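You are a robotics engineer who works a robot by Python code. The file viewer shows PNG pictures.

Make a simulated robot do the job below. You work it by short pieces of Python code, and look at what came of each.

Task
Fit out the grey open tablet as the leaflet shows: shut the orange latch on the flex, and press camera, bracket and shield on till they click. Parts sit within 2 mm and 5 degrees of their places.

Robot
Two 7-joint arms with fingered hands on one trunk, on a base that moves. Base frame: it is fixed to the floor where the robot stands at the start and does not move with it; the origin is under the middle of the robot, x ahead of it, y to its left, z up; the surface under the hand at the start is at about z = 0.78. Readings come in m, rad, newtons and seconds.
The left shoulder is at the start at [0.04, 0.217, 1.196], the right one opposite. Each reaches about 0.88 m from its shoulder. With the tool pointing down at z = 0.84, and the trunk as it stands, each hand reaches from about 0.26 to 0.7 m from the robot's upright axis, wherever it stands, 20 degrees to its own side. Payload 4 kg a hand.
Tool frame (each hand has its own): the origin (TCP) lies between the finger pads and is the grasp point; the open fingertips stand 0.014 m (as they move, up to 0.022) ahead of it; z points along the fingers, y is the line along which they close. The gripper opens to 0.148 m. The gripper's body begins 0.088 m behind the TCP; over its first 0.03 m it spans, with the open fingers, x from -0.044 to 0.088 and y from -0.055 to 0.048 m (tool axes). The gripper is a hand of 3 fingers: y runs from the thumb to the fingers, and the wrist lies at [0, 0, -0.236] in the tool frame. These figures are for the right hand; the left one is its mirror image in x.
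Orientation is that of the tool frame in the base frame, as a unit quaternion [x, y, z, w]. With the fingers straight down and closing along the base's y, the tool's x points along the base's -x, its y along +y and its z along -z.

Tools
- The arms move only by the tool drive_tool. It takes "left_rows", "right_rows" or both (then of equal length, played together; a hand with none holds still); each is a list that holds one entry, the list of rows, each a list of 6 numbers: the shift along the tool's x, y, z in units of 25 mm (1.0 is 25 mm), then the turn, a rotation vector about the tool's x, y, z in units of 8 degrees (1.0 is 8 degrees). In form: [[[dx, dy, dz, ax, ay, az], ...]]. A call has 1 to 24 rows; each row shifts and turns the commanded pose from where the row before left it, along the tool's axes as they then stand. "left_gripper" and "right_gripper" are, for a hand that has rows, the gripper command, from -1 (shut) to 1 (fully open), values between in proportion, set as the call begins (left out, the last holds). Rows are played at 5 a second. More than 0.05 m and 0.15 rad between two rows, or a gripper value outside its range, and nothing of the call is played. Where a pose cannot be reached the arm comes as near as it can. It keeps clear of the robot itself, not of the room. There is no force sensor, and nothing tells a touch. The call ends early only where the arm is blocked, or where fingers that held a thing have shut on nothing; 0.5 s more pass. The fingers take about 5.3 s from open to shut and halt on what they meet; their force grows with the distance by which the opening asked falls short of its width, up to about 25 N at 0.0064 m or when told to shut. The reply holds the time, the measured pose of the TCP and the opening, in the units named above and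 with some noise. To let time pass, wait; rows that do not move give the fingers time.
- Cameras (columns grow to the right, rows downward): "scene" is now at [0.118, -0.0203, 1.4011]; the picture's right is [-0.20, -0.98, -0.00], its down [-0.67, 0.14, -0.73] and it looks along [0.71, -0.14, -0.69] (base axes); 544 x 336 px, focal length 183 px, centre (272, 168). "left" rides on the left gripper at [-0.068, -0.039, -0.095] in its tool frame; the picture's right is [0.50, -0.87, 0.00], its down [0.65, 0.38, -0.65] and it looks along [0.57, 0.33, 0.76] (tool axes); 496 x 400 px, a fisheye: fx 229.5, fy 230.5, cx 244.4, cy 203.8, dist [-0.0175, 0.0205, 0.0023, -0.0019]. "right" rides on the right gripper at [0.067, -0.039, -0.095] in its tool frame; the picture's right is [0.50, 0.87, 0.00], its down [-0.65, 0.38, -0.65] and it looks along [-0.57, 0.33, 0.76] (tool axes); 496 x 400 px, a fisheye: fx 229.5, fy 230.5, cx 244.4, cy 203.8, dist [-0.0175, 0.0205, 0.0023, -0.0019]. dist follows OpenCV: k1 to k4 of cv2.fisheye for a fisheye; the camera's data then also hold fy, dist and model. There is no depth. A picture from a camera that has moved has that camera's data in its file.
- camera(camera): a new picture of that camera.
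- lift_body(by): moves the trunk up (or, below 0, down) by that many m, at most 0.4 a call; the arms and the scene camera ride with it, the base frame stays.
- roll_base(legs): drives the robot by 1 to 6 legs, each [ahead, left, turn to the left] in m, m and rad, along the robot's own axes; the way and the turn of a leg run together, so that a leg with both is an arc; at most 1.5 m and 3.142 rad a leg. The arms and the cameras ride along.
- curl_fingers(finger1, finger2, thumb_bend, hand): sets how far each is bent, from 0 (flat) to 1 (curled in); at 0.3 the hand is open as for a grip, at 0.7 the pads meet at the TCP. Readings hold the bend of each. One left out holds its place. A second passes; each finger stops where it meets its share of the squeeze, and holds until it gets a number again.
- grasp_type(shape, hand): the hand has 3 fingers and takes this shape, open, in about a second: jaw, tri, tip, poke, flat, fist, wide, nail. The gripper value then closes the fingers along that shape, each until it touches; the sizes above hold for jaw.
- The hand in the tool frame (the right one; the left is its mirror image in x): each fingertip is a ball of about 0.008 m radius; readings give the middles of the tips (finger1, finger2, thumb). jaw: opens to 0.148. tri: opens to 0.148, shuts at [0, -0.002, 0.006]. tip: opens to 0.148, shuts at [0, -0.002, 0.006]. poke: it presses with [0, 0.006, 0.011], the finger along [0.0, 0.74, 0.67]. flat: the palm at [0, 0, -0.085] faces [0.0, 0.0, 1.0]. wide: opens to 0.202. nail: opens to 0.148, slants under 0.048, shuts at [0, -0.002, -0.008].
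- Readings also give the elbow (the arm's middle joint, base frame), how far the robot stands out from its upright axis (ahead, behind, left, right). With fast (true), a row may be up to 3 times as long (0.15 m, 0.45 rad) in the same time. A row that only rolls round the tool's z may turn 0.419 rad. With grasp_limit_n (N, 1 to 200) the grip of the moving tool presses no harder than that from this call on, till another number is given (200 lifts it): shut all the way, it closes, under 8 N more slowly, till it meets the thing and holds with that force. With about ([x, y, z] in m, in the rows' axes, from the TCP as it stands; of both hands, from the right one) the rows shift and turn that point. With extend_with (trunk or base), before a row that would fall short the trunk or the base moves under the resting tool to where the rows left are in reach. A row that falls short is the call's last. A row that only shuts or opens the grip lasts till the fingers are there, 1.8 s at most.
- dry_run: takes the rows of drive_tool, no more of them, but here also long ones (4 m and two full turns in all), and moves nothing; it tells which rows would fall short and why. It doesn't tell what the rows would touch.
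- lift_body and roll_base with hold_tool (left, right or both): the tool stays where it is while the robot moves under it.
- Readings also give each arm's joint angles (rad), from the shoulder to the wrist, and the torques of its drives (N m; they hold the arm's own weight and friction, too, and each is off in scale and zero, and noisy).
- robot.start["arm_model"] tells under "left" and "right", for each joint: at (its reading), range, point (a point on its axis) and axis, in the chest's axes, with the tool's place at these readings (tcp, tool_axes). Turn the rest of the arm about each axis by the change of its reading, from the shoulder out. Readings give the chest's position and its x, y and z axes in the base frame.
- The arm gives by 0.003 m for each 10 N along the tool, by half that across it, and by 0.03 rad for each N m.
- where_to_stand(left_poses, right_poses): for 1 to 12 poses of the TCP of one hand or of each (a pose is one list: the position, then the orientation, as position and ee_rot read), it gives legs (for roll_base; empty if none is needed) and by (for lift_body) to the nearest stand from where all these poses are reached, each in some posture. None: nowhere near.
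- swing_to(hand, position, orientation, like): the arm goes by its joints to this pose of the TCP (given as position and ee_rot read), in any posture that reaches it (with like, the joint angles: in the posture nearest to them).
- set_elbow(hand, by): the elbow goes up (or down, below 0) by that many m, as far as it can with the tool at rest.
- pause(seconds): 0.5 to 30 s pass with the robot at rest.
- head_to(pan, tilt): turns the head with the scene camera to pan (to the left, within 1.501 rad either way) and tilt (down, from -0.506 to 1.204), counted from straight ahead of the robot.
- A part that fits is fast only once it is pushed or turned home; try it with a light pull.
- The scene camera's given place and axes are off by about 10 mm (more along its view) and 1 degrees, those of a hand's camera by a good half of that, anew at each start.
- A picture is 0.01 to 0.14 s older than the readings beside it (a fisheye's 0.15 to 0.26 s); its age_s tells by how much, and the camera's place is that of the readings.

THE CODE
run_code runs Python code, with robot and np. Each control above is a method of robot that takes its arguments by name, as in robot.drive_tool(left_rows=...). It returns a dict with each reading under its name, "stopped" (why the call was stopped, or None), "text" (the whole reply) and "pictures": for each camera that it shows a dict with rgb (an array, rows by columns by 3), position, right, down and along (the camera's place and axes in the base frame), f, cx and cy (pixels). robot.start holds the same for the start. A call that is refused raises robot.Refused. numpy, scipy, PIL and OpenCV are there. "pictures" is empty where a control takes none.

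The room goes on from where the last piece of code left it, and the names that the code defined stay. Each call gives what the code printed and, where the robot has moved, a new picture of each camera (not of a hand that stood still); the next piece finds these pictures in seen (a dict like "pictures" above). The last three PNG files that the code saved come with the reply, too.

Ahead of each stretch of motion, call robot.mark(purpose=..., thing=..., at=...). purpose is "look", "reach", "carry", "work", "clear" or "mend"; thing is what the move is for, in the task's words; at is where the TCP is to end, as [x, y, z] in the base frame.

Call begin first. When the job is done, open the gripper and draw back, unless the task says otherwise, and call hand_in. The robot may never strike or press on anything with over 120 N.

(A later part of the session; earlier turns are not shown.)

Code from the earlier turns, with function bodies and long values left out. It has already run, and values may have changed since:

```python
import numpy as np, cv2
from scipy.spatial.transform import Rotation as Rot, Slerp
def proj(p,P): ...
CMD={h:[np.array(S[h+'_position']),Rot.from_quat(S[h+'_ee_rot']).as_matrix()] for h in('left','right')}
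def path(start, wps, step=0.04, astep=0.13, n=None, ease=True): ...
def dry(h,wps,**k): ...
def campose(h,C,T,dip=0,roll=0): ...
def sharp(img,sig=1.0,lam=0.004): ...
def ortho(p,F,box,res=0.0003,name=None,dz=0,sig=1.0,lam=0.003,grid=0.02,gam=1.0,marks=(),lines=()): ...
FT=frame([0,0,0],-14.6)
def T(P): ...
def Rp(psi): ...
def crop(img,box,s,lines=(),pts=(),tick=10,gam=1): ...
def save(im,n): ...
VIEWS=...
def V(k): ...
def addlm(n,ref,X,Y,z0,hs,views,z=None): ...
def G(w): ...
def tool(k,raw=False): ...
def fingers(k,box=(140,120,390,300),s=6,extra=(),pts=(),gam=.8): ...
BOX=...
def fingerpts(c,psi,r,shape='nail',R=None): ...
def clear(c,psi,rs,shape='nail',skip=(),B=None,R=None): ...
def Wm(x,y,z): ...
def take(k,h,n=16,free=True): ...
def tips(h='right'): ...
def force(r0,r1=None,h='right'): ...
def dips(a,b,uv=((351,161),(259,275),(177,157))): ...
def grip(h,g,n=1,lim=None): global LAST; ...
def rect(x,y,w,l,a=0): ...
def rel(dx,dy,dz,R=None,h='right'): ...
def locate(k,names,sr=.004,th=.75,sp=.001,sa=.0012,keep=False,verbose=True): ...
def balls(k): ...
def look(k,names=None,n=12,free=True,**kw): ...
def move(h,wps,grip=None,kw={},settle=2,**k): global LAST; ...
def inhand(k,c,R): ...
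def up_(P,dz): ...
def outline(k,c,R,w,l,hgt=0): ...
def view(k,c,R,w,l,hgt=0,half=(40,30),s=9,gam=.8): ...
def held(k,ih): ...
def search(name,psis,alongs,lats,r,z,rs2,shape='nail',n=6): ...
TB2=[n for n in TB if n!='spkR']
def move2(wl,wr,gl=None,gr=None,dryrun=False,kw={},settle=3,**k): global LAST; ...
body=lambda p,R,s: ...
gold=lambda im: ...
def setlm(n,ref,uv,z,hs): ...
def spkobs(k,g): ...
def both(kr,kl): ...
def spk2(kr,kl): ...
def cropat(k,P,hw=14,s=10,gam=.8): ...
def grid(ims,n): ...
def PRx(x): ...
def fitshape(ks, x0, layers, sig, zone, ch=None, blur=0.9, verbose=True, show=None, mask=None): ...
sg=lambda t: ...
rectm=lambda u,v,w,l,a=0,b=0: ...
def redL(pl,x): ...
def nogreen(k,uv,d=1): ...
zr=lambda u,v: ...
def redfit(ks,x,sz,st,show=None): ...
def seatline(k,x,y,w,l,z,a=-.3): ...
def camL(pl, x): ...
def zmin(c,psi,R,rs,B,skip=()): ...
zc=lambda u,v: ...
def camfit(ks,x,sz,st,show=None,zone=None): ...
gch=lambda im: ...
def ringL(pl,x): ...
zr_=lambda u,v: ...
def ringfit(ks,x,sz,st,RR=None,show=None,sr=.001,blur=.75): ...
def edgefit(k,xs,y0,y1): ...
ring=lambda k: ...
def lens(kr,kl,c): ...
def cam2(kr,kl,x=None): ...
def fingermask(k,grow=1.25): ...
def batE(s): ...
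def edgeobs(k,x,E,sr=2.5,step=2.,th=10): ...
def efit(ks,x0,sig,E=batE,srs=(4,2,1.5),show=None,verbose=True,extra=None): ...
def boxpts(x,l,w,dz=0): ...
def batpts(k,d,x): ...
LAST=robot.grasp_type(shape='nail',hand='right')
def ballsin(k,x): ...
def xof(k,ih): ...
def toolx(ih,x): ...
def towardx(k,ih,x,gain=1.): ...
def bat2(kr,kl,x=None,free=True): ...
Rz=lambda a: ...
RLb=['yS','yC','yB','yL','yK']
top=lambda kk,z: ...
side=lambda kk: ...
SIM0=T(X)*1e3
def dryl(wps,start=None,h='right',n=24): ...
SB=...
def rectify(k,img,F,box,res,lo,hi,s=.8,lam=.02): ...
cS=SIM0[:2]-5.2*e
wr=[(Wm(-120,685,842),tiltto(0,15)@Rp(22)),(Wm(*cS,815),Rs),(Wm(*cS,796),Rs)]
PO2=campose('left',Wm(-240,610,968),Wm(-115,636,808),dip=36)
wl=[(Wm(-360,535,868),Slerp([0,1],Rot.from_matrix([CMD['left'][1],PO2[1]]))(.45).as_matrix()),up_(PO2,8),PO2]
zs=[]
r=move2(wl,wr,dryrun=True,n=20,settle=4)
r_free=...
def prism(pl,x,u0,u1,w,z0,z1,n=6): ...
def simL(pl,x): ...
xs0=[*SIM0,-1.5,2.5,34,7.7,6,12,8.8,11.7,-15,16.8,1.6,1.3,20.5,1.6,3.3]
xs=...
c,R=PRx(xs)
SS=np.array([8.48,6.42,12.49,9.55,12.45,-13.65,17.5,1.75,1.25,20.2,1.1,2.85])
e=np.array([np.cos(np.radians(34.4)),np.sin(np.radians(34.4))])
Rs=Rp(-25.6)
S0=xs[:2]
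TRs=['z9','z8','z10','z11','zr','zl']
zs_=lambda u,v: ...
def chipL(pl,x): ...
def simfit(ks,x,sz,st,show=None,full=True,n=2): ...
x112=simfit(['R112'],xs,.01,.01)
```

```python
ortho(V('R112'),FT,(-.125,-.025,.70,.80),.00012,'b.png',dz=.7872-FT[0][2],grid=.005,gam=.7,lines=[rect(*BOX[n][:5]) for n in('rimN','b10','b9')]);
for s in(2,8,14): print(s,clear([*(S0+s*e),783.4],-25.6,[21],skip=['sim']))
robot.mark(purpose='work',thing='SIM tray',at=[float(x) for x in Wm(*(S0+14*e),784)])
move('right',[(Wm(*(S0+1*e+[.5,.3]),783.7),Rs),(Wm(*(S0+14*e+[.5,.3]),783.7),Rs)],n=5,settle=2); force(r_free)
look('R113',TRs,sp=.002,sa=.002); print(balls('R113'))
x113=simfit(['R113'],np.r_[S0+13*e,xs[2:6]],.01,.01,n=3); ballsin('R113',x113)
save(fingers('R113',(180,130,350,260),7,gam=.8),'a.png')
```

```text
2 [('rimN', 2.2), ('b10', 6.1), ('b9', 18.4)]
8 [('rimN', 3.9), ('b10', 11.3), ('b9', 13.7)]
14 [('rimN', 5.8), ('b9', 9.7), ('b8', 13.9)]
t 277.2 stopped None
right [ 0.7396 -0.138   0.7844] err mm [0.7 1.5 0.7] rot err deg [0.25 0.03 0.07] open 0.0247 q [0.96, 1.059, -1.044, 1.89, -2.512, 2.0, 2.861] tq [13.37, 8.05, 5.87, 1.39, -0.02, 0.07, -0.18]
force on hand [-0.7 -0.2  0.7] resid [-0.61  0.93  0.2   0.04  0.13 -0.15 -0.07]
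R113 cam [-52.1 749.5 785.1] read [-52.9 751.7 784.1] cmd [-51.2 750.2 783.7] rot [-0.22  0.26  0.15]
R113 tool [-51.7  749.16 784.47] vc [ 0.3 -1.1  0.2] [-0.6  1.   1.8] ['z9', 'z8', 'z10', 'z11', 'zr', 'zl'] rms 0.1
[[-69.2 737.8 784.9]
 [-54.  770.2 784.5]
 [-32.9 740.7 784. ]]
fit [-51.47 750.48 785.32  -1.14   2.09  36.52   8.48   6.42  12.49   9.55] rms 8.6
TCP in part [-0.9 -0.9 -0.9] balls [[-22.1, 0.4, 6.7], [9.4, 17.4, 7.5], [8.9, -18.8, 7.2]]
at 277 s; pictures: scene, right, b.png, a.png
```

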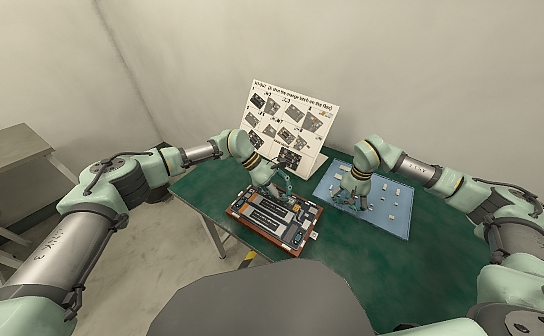

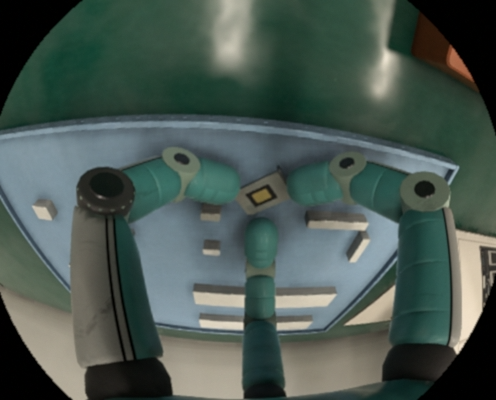

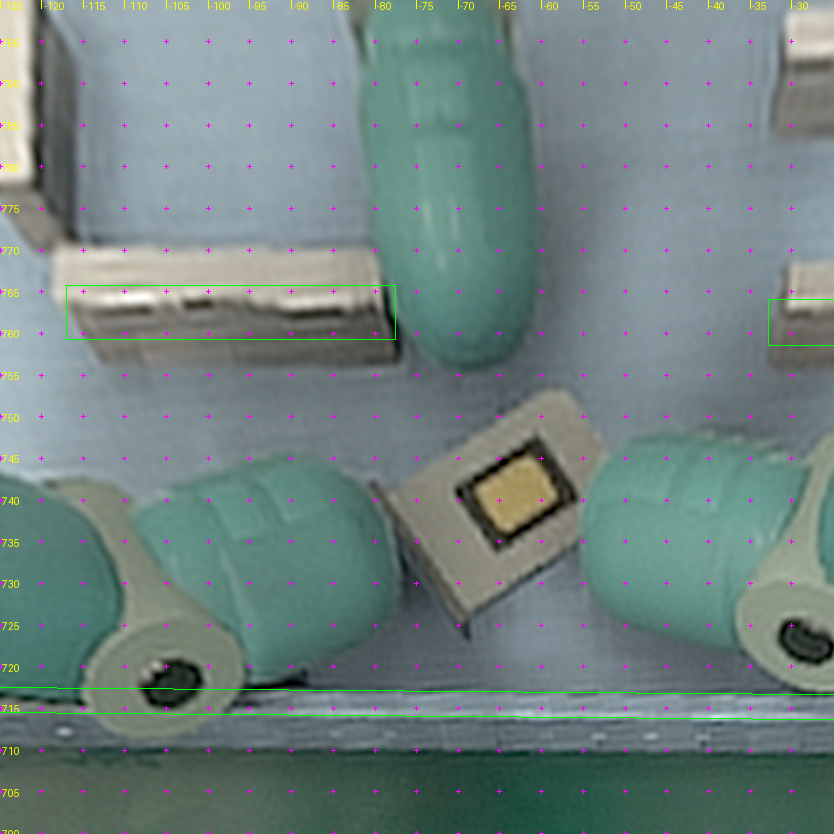

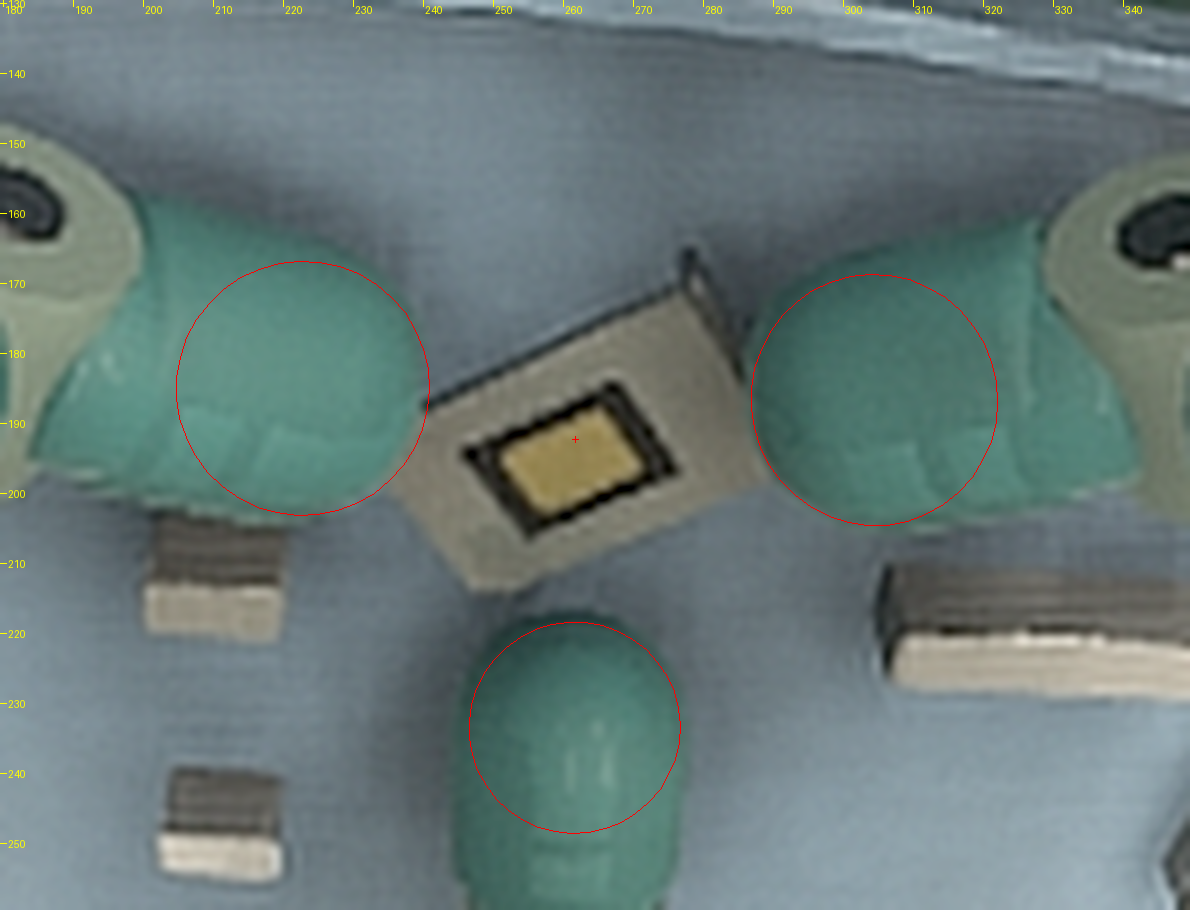

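```python
e=np.array([np.cos(np.radians(36.5)),np.sin(np.radians(36.5))]); n_=np.array([-e[1],e[0]]); d=-10.6*e+.5*n_
robot.mark(purpose='reach',thing='SIM tray',at=[float(x) for x in CMD['right'][0]+Wm(*d,-1.3)])
r_free=LAST
move('right',[rel(*d,-1.3,Rz(2))],n=4,settle=3); force(r_free)
look('R114',TRs,sp=.002,sa=.002); print(balls('R114')); UVS=[(345,163),(260,283),(183,160)]; dips('R113','R114',UVS)
x114=simfit(['R114'],x113,.01,.01); ballsin('R114',x114)
save(fingers('R114',(180,130,350,260),7,gam=.8),'a.png')
```

```text
t 278.8 stopped None
right [ 0.7355 -0.1273  0.7835] err mm [0.1 2.2 1.1] rot err deg [ 0.43 -0.15  0.03] open 0.0251 q [0.965, 1.038, -1.056, 1.901, -2.524, 2.004, 2.855] tq [13.13, 6.72, 5.81, 1.37, -0.02, -0.09, -0.17]
force on hand [1.6 0.1 1.4] resid [-0.01 -0.45  0.07 -0.1  -0.05  0.08  0.01]
R114 cam [-60.8 744.5 783.6] read [-62.2 745.  783.2] cmd [-60.  744.3 782.4] rot [0.08 0.35 0.03]
R114 tool [-60.49 743.63 782.6 ] vc [ 0.2 -0.9 -0.4] [-0.9  0.4 -0.2] ['z9', 'z8', 'z10', 'z11', 'zr', 'zl'] rms 0.15
[[-77.7 731.7 783. ]
 [-62.2 764.3 782.5]
 [-41.4 735.8 782.1]]
f1,f2,thumb px [array([0.03, 0.1 , 0.99]), array([-0.25,  0.08,  0.99]), array([0.26, 0.23, 0.99])]
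fit [-51.37 751.05 785.32  -1.14   2.09  36.82   8.48   6.42  12.49   9.55] rms 9.0
TCP in part [-11.6  -0.5  -3.2] balls [[-32.8, 0.3, 4.3], [-1.0, 17.1, 5.1], [-1.4, -18.2, 4.8]]
at 279 s; pictures: scene, right, a.png
```

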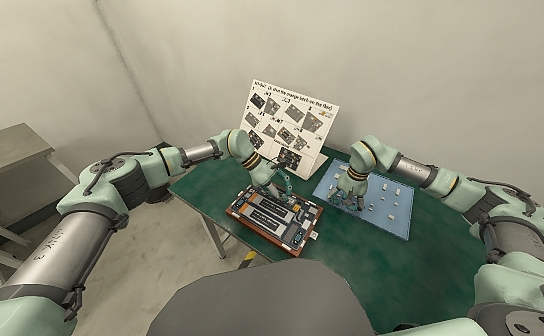

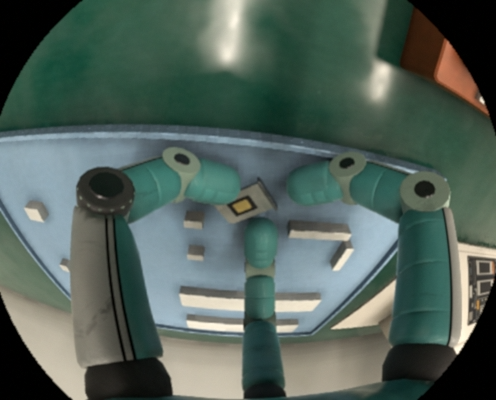

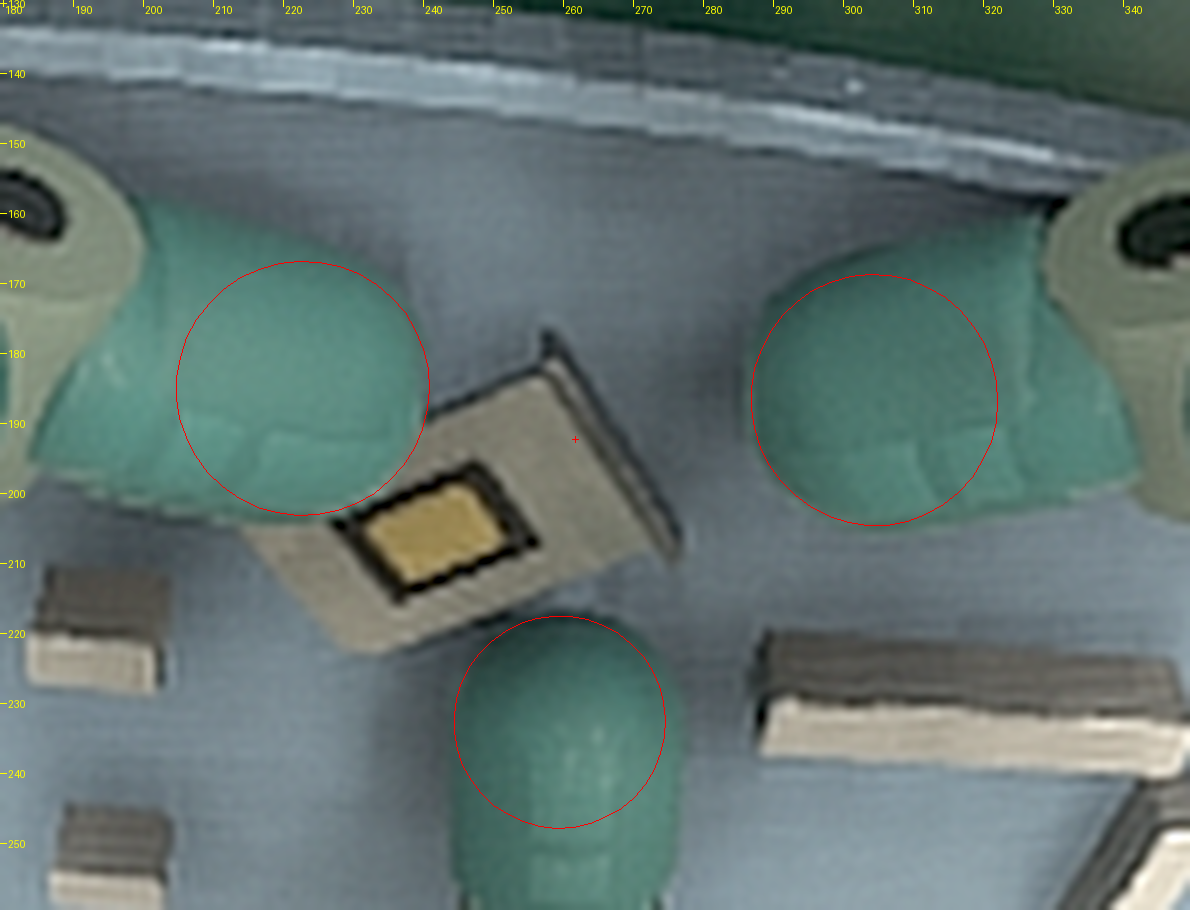

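```python
grip('right',-1,3,5); force(r_free)
look('R115',TRs,sp=.002,sa=.002); print(balls('R115'))
save(fingers('R115',(190,150,320,250),9,gam=.7),'a.png')
```

```text
t 280.7 stopped None
right [ 0.7356 -0.1273  0.7833] err mm [0.2 2.2 0.9] rot err deg [ 0.43 -0.15  0.03] open 0.0117 q [0.965, 1.038, -1.056, 1.901, -2.524, 2.002, 2.855] tq [13.75, 7.19, 5.91, 1.29, -0.03, -0.01, -0.18]
tips r [ 5.2 15.5 16. ] z [-9.8 -8.1 -8.7] bend [0.76, 0.71, 0.59] open 0.0117
force on hand [0.9 0.  0.3] resid [ 0.28 -0.42 -0.05 -0.18 -0.02  0.06  0.  ]
R115 cam [-60.8 744.6 783.3] read [-62.2 745.1 783. ] cmd [-60.  744.3 782.4] rot [ 0.1   0.37 -0.  ]
R115 tool [-60.45 743.79 782.3 ] vc [ 0.3 -0.8 -0.5] [-1.   0.4 -0.3] ['z9', 'z8', 'z10', 'z11', 'zr', 'zl'] rms 0.13
[[-64.7 740.7 784.1]
 [-63.7 759.  782.4]
 [-45.6 737.7 782.9]]
at 281 s; pictures: scene, right, a.png
```

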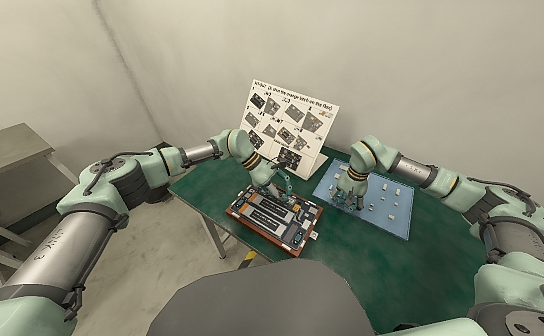

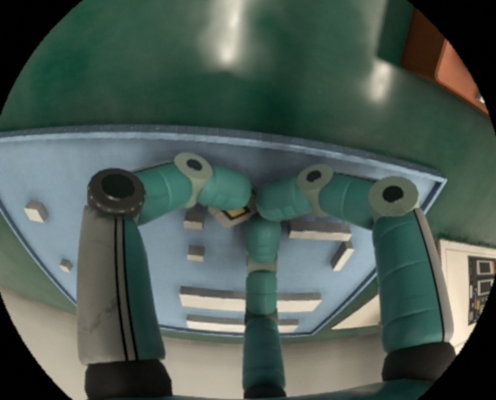

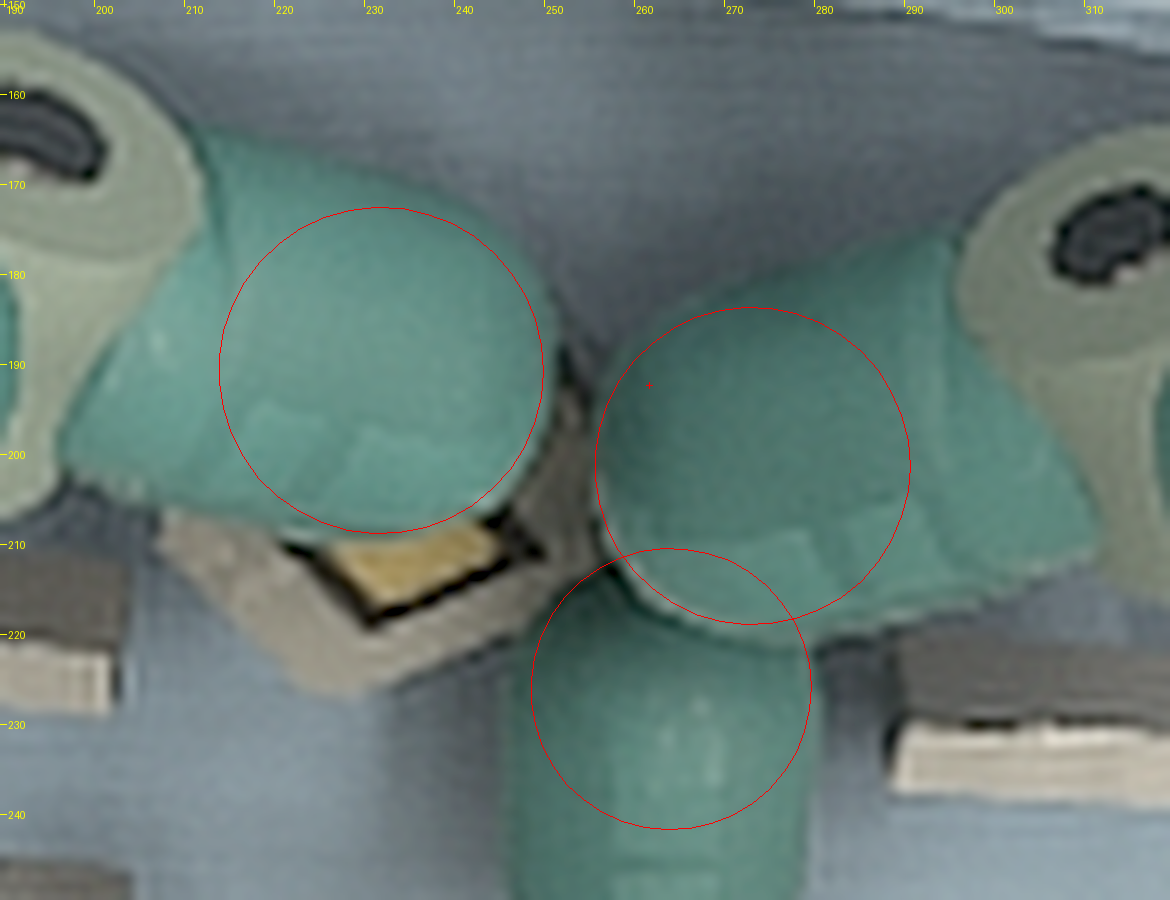

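```python
x115=simfit(['R115'],np.r_[x114[:2]+3.5*e,x114[2:6]],.01,.01,n=3); ballsin('R115',x115)
x115=simfit(['R115'],x115,1,6,show='c.png'); ballsin('R115',x115); IH=inhand('R115',*PRx(x115))
robot.mark(purpose='carry',thing='SIM tray',at=[float(x) for x in Wm(-92,636,806)])
move('right',[rel(0,0,14)],n=2,settle=3); tips()
look('R116',TRs,sp=.002,sa=.002,n=24); print(xof('R116',IH))
x116=simfit(['R116'],xof('R116',IH),1,6,show='b.png'); ballsin('R116',x116)
save(fingers('R116',(190,150,320,250),9,gam=.7),'a.png')
```

```text
fit [-48.23 754.23 785.33  -1.14   2.08  39.54   8.48   6.42  12.49   9.55] rms 25.2
TCP in part [-15.9  -0.3  -3.7] balls [[-21.5, 0.1, 5.9], [-9.1, 13.5, 4.6], [-8.7, -14.4, 5.3]]
fit [-49.41 691.04 853.98 -38.11  -4.26  77.57   8.48   6.42  12.49   9.55] rms 19.8
TCP in part [ 80.3  32.7 -22.9] balls [[71.1, 34.4, -16.8], [86.5, 36.5, -7.0], [74.1, 15.7, -20.9]]
t 282.0 stopped None
right [ 0.7347 -0.1304  0.7982] err mm [-0.7 -0.9  1.8] rot err deg [ 0.43 -0.15  0.03] open 0.0106 q [0.995, 1.049, -1.054, 1.915, -2.515, 2.035, 2.845] tq [14.03, 7.98, 5.99, 1.38, -0.02, 0.06, -0.16]
tips r [ 5.5 15.4 16. ] z [-9.4 -7.6 -8.7] bend [0.76, 0.71, 0.59] open 0.0106
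R116 cam [-60.1 745.7 797. ] read [-59.  745.  797.9] cmd [-60.  744.3 796.4] rot [-0.    0.47  0.07]
R116 tool [-58.78 743.45 797.11] vc [ 1.1 -1.4  0.2] [-0.4  0.9  1.6] ['z8', 'z11', 'zr', 'zl'] rms 0.14
[-47.4316 690.9019 868.8955 -35.4198  -3.9622  77.7754]
fit [-45.98 689.39 870.74 -40.03  -8.97  71.56   8.48   6.42  12.49   9.55] rms 18.1
TCP in part [ 76.9  47.1 -19.1] balls [[67.8, 47.6, -13.2], [83.3, 49.4, -3.3], [73.1, 29.4, -18.6]]
at 282 s; pictures: scene, right, c.png, b.png, a.png
```

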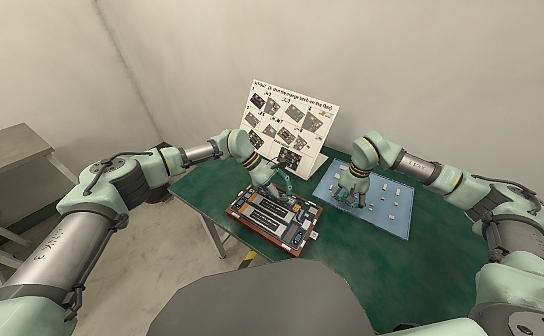

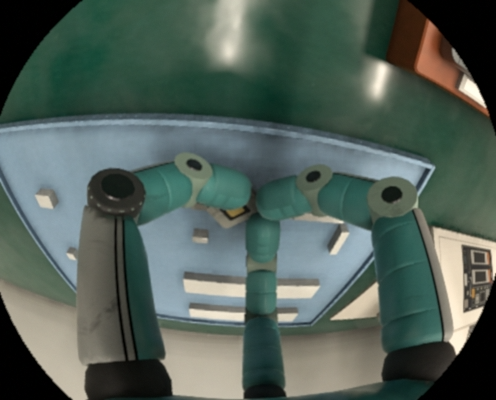

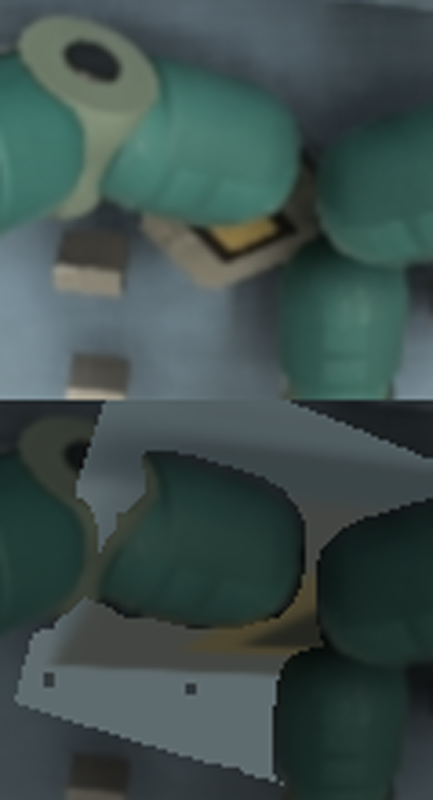

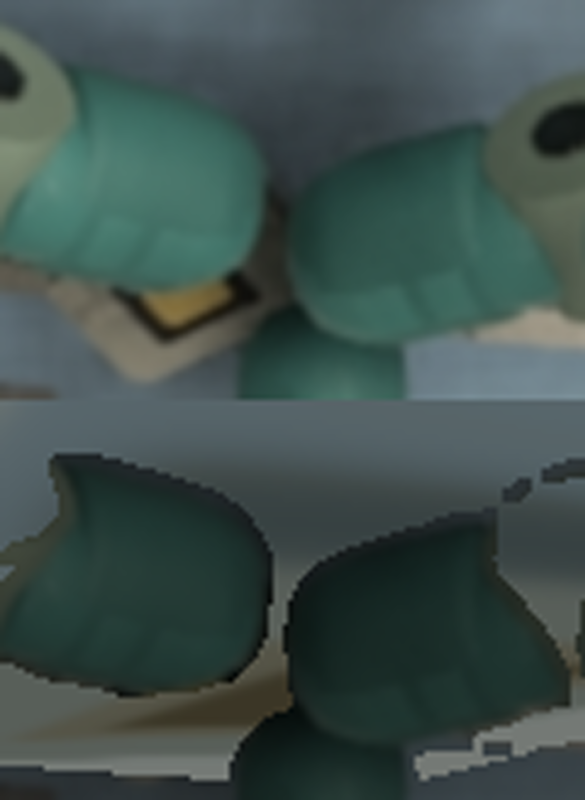

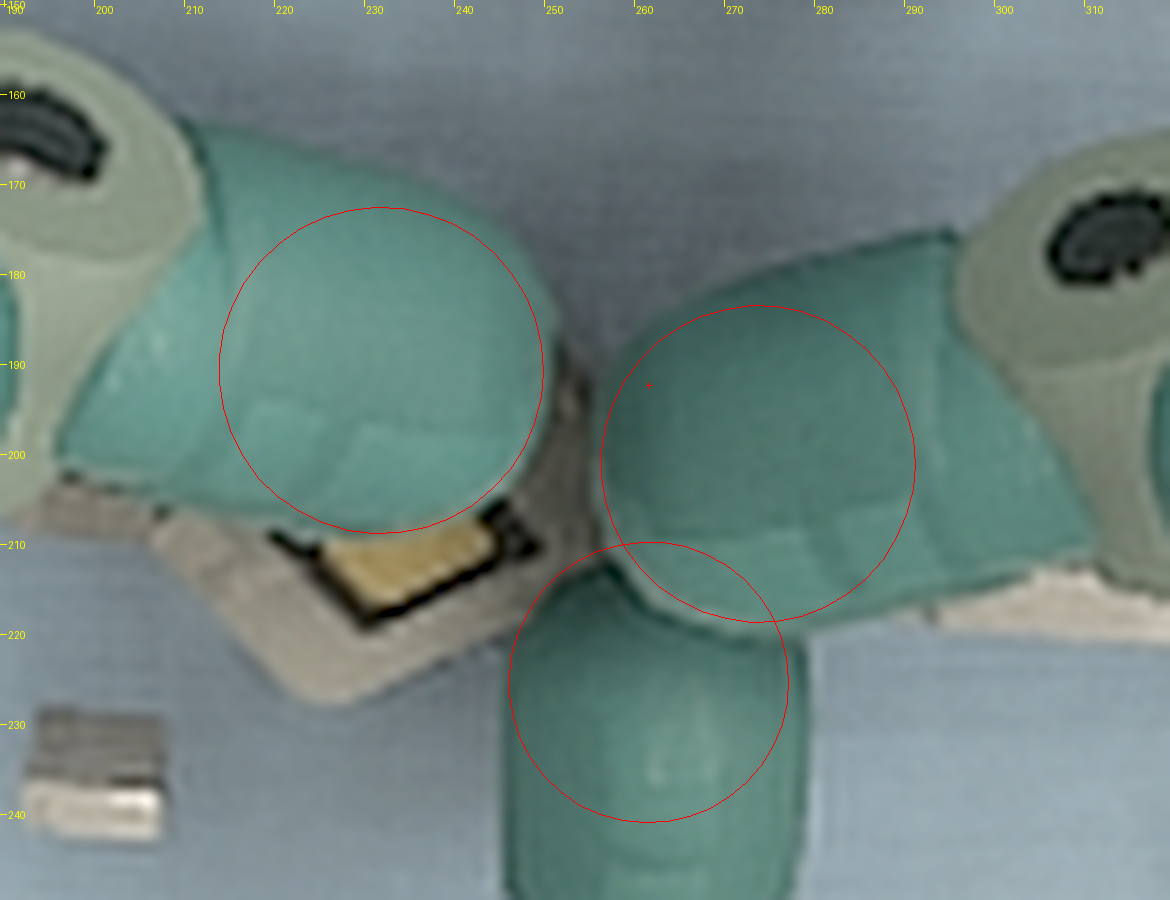

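```python
PAIR={}
def fingermask(k):
    kr=k if k[0]=='R' else PAIR.get(k); m=np.zeros((400,496),np.uint8)
    if kr is None: return m
    t,Rt=tool(kr); p=V(k); o=np.asarray(p['position'])
    for f_ in np.array(VIEWS[kr][1]['read']['right_fingertips']):
        d=np.r_[f_[:2],0]; d/=np.linalg.norm(d); pl=np.array([f_,f_+d*.0207-[0,0,.0082],f_+d*.036-[0,0,.038],d*.042-[0,0,.09]])
        for s in np.linspace(0,3,40):
            q=t+Rt@np.array([np.interp(s,range(4),pl[:,i]) for i in range(3)]); u=proj(p,q); rr=230*(.0082 if s<.5 else .0095)/np.linalg.norm(q-o)+1.2
            if np.all(np.abs(u)<2000): cv2.circle(m,(int(round(u[0])),int(round(u[1]))),int(round(rr)),1,-1)
    return m
edgeobs.__defaults__=(2.5,.8,5)
BCH=[(1,-1)]
def simE(s):
    ga,gb,ka,kb,uf,w=s[0]/2,s[1]/2,s[2]/2,s[3]/2,s[4],s[5]/2; E=[]
    for a,b,ci,sn in((ka,kb,0,1),(ga,gb,1,-1)):
        E+=[((-a+1,b),(a-1,b),(0,1),ci,sn),((-a+1,-b),(a-1,-b),(0,-1),ci,sn),((a,-b+1),(a,b-1),(1,0),ci,sn),((-a,-b+1),(-a,b-1),(-1,0),ci,sn)]
    return E+[((uf,-w+2),(uf,w-2),(1,0),*BCH[0]),((-12,w),(uf-2,w),(0,1),*BCH[0])]
xe=efit(['R111','R112','R82'],np.r_[xs[:6],8.3,6.3,12.4,9.4,12.45,17.5],[3,3,.3,1,1,3]+[1]*6,E=simE,srs=(1.5,1.2,1)); SE=xe[6:]
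SF=lambda sz,st:[3,3,sz,st,st,5]+[.001]*6
for k,x in(('R112',x112),('R113',x113),('R114',x114)): x_=efit([k],np.r_[x,SE],SF(2,5),E=simE,srs=(1.5,1.2,1))
xe=efit(['R113'],np.r_[x113,SE],[3,3,.01,.01,.01,3]+[1]*6,E=simE,srs=(1.5,1.2,1))
x115=efit(['R115'],np.r_[-48.5,753.5,785.4,-1.1,2.1,38,SE],SF(.4,3),E=simE,srs=(2,1.5,1.2)); ballsin('R115',x115); IH=inhand('R115',*PRx(x115))
x116=efit(['R116'],np.r_[xof('R116',IH),SE],SF(.5,3),E=simE,srs=(2,1.5,1.2)); ballsin('R116',x116)
def simlines(k,x): 
    c,R=PRx(x); f=lambda q:proj(V(k),c+np.array(q)@R.T/1e3); w=SE[5]/2
    return [f([(-13.65,-w,z),(SE[4],-w,z),(SE[4],w,z),(-13.65,w,z),(-13.65,-w,z)]) for z in(0,)]+[proj(V(k),boxpts(x,SE[2],SE[3]))]
save(fingers('R116',(195,180,275,240),14,gam=.7,extra=simlines('R116',x116)),'a.png')
```

```text
efit [-63.23 742.24 785.25  -3.21   0.86  34.64   8.57   6.8   12.76   9.77  12.78  17.99] {'R111': (78, 0.19), 'R112': (105, 0.11), 'R82': (114, 0.2)} sd [0.03 0.03 0.03 0.28 0.25 0.21]
efit [-63.33 742.82 784.63  -2.72   1.2   35.03   8.57   6.8   12.76   9.77  12.78  17.99] {'R112': (105, 0.1)} sd [0.09 0.5  0.65 0.74 0.4  0.49]
efit [-51.58 750.86 784.83  -3.11   0.91  36.8    8.57   6.8   12.76   9.77  12.78  17.99] {'R113': (111, 0.1)} sd [0.09 0.44 0.57 0.65 0.38 0.44]
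efit [-51.5  752.07 784.17  -2.21   1.19  36.96   8.57   6.8   12.76   9.77  12.78  17.99] {'R114': (109, 0.1)} sd [0.05 0.43 0.48 0.55 0.37 0.4 ]
efit [-51.5  750.5  785.32  -1.14   2.09  36.69   8.45   6.44  12.84   9.6   12.53  17.17] {'R113': (109, 0.1)} sd [0.03 0.03 0.01 0.01 0.01 0.27]
efit [-48.2  754.09 785.44  -3.07   2.17  39.59   8.57   6.8   12.76   9.77  12.78  17.99] {'R115': (71, 0.09)} sd [0.07 0.36 0.37 0.55 0.62 0.52]
TCP in part [-15.8  -0.1  -4.2] balls [[-21.6, 0.1, 5.3], [-9.1, 13.6, 4.7], [-8.7, -14.4, 4.7]]
efit [-46.26 753.72 800.08  -0.39   0.62  39.1    8.57   6.8   12.76   9.77  12.78  17.99] {'R116': (70, 0.09)} sd [0.08 0.43 0.44 0.58 0.73 0.53]
TCP in part [-16.2  -0.1  -3.2] balls [[-21.6, 0.6, 6.2], [-8.2, 13.1, 4.5], [-8.5, -14.1, 5.5]]
at 282 s; pictures: a.png
```

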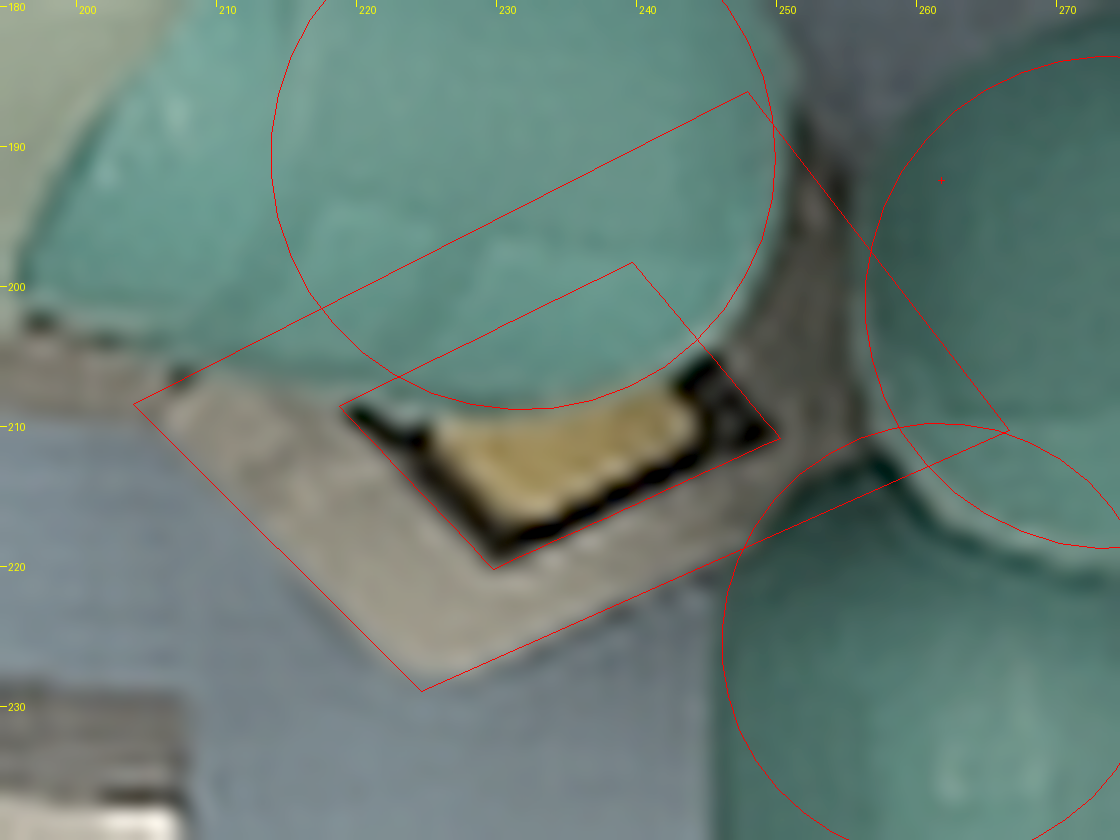

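```python
IH=inhand('R116',*PRx(x116)); print(np.round(IH[0]*1e3,1)); print(xof('R116',IH)); print(SE)
print(SB)
ballsin('R116',x116)
```

```text
[-14.4  -7.4  -3.1]
[-46.2579 753.7189 800.0827  -0.389    0.6232  39.1006]
[ 8.574   6.8001 12.7603  9.7682 12.7787 17.9865]
{'wallN': (-121.3, 575, 3.4, 101, 0, 811), 'wallF': (-121.3, 652, 3.4, 11, 0, 811), 'lintel': (-122, 636, 2.2, 21, 0, 811), 'clamp': (-116, 602, 6.5, 24, 0, 807.5), 'jig': (-150, 575, 75, 190, 0, 804.3)}
TCP in part [-16.2  -0.1  -3.2] balls [[-21.6, 0.6, 6.2], [-8.2, 13.1, 4.5], [-8.5, -14.1, 5.5]]
at 282 s; pictures: none, as the robot has not moved
```

```python
save(fingers('R116',(150,130,360,300),6,extra=simlines('R116',x116)),'a.png')
save(crop(sharp(VIEWS['R110'][1]['avg'],1,.003),(0,0,496,400),2,tick=50,gam=.8),'b.png')
xh=np.array([-102.5,636.0,811.5,0,0,179.7])
Ph=toolx(IH,xh); print(np.round(T(Ph[0])*1e3,1))
def psiof(R): 
    d=T(R@np.array([0,-1.,0])); return np.degrees(np.arctan2(d[1],d[0]))
print(psiof(Ph[1]),psiof(CMD['right'][1]), T(Ph[1][:,2]))
w=[(Wm(-60,742,815),Rp(-20)),(Wm(-62,690,832),Rp(45)),(Wm(-75,642,822),Rp(105)),Ph]
dry('right',w,n=21)
print(np.round(T(VIEWS['R110'][1]['cmd'][0])*1e3,1),psiof(VIEWS['R110'][1]['cmd'][1]))
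```

```text
[-86.3 636.  808.3]
117.15568070417804 -23.599999999999994 [-0.0063 -0.0025 -1.    ]
every row is in reach
right fingertips at the last pose, as now bent (base frame): [[0.634, -0.081, 0.818], [0.625, -0.066, 0.817], [0.652, -0.073, 0.817]]
[-176.  636.  826.] 66.77801281422384
at 282 s; pictures: scene, a.png, b.png
```

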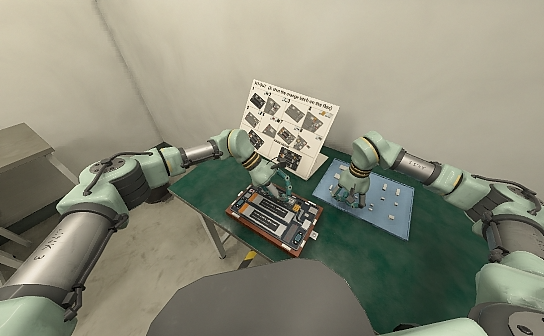

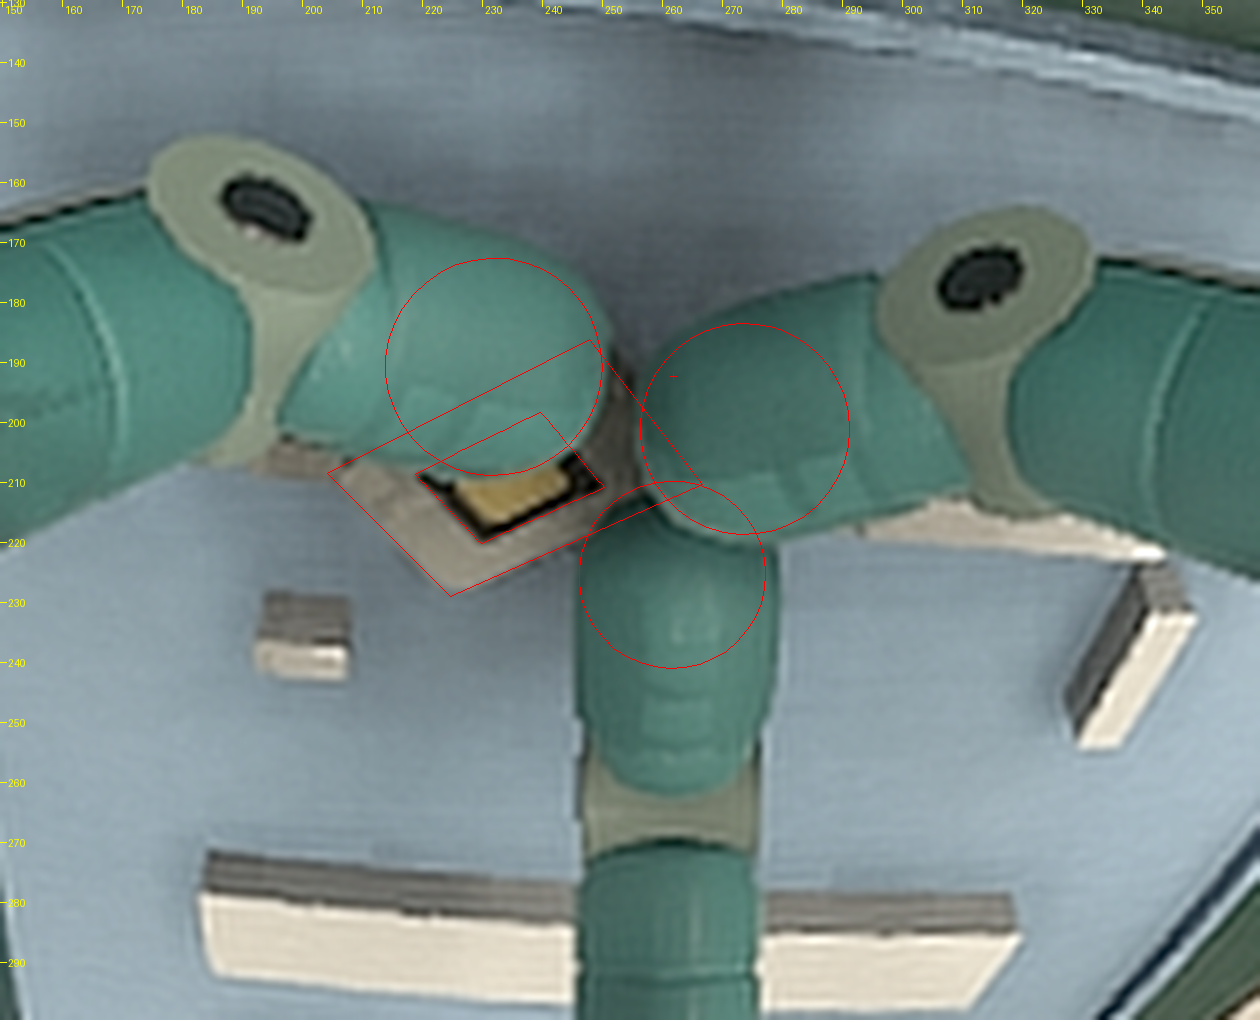

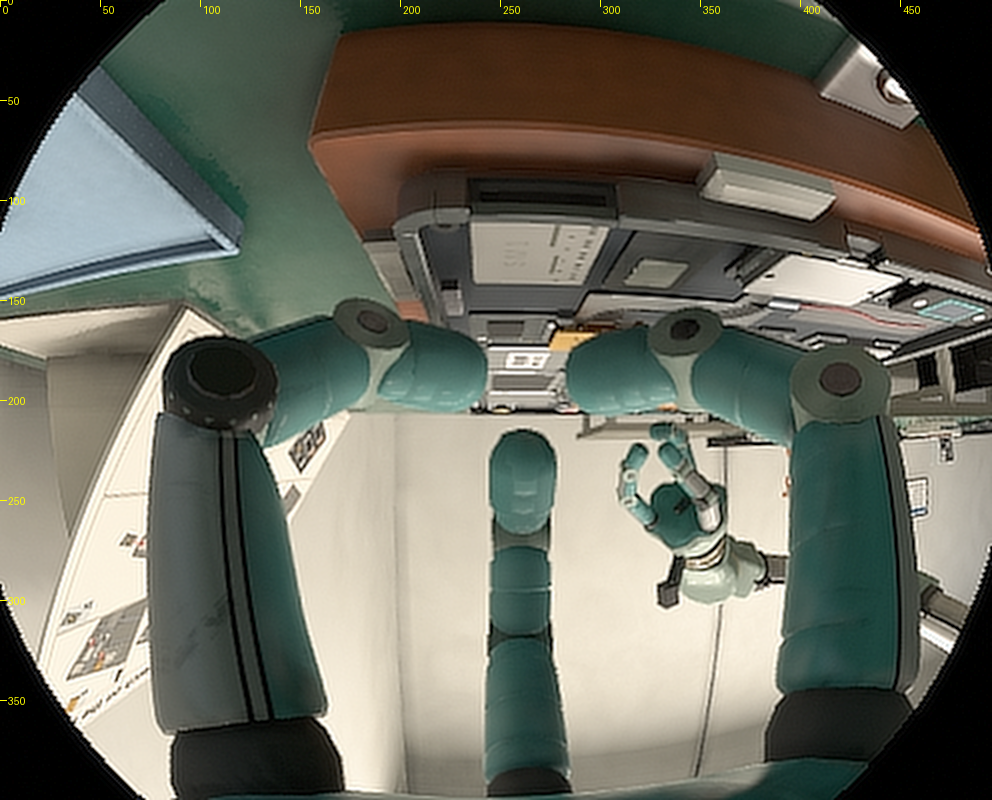

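```python
xh=np.array([-101.5,636.0,810.8,0,0,179.7]); Ph=toolx(IH,xh)
robot.mark(purpose='carry',thing='SIM tray',at=Ph[0].tolist())
w=[(Wm(-60,741,813),Rp(-19)),(Wm(-61,692,826),Rp(45)),(Wm(-73,643,818),Rp(105)),Ph]
move('right',w,n=21,settle=3); tips()
look('R117',TB2+RLb,sp=.002,sa=.002)
take('L57','left'); locate('L57',TB2+RLb,sp=.002,sa=.002); PAIR['L57']='R117'
xp=xof('R117',IH); print(np.round(xp,2))
save(fingers('R117',(140,130,350,300),6,extra=simlines('R117',xp)),'a.png')
save(crop(sharp(VIEWS['L57'][1]['avg'],1,.003),(160,0,320,110),8,simlines('L57',xp),gam=.8),'b.png')
```

```text
t 287.0 stopped None
right [ 0.6355 -0.0782  0.809 ] err mm [-1.5 -0.5  1.4] rot err deg [ 0.12 -0.15 -0.05] open 0.0108 q [1.293, 0.991, -1.478, 2.236, -2.384, 1.874, 0.93] tq [13.12, 4.27, 5.75, 0.87, -0.05, 0.0, -0.14]
tips r [ 4.8 15.4 16. ] z [-8.9 -7.6 -8.7] bend [0.76, 0.71, 0.59] open 0.0108
R117 cam [-83.5 635.4 808.9] read [-84.5 635.9 808.7] cmd [-85.3 636.  807.6] rot [0.08 0.15 0.13]
R117 tool [-84.19 635.94 807.72] vc [ 0.3  0.2 -0.6] [-0.6  0.2 -0.1] ['chipS', 'simtxt', 'simc', 'slots', 'simc2', 'yC', 'yK'] rms 0.18
L57 cam [-233.4  613.7  843.9] read [-234.6  614.5  842.8] cmd [-231.8  611.3  845.1] rot [-0.22 -0.13  0.24]
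L57 tool [-234.06  613.82  844.37] vc [-0.1 -0.3  0.9] [-0.  -1.   0.9] ['chipS', 'chipB', 'simc', 'wire', 'cpu', 'ant1', 'ant2', 'simc2', 'shl', 'brk1', 'yS', 'yC', 'yB', 'yK'] rms 0.18
[-100.34  635.92  810.93    0.07    0.12  179.82]
at 287 s; pictures: scene, right, a.png, b.png
```

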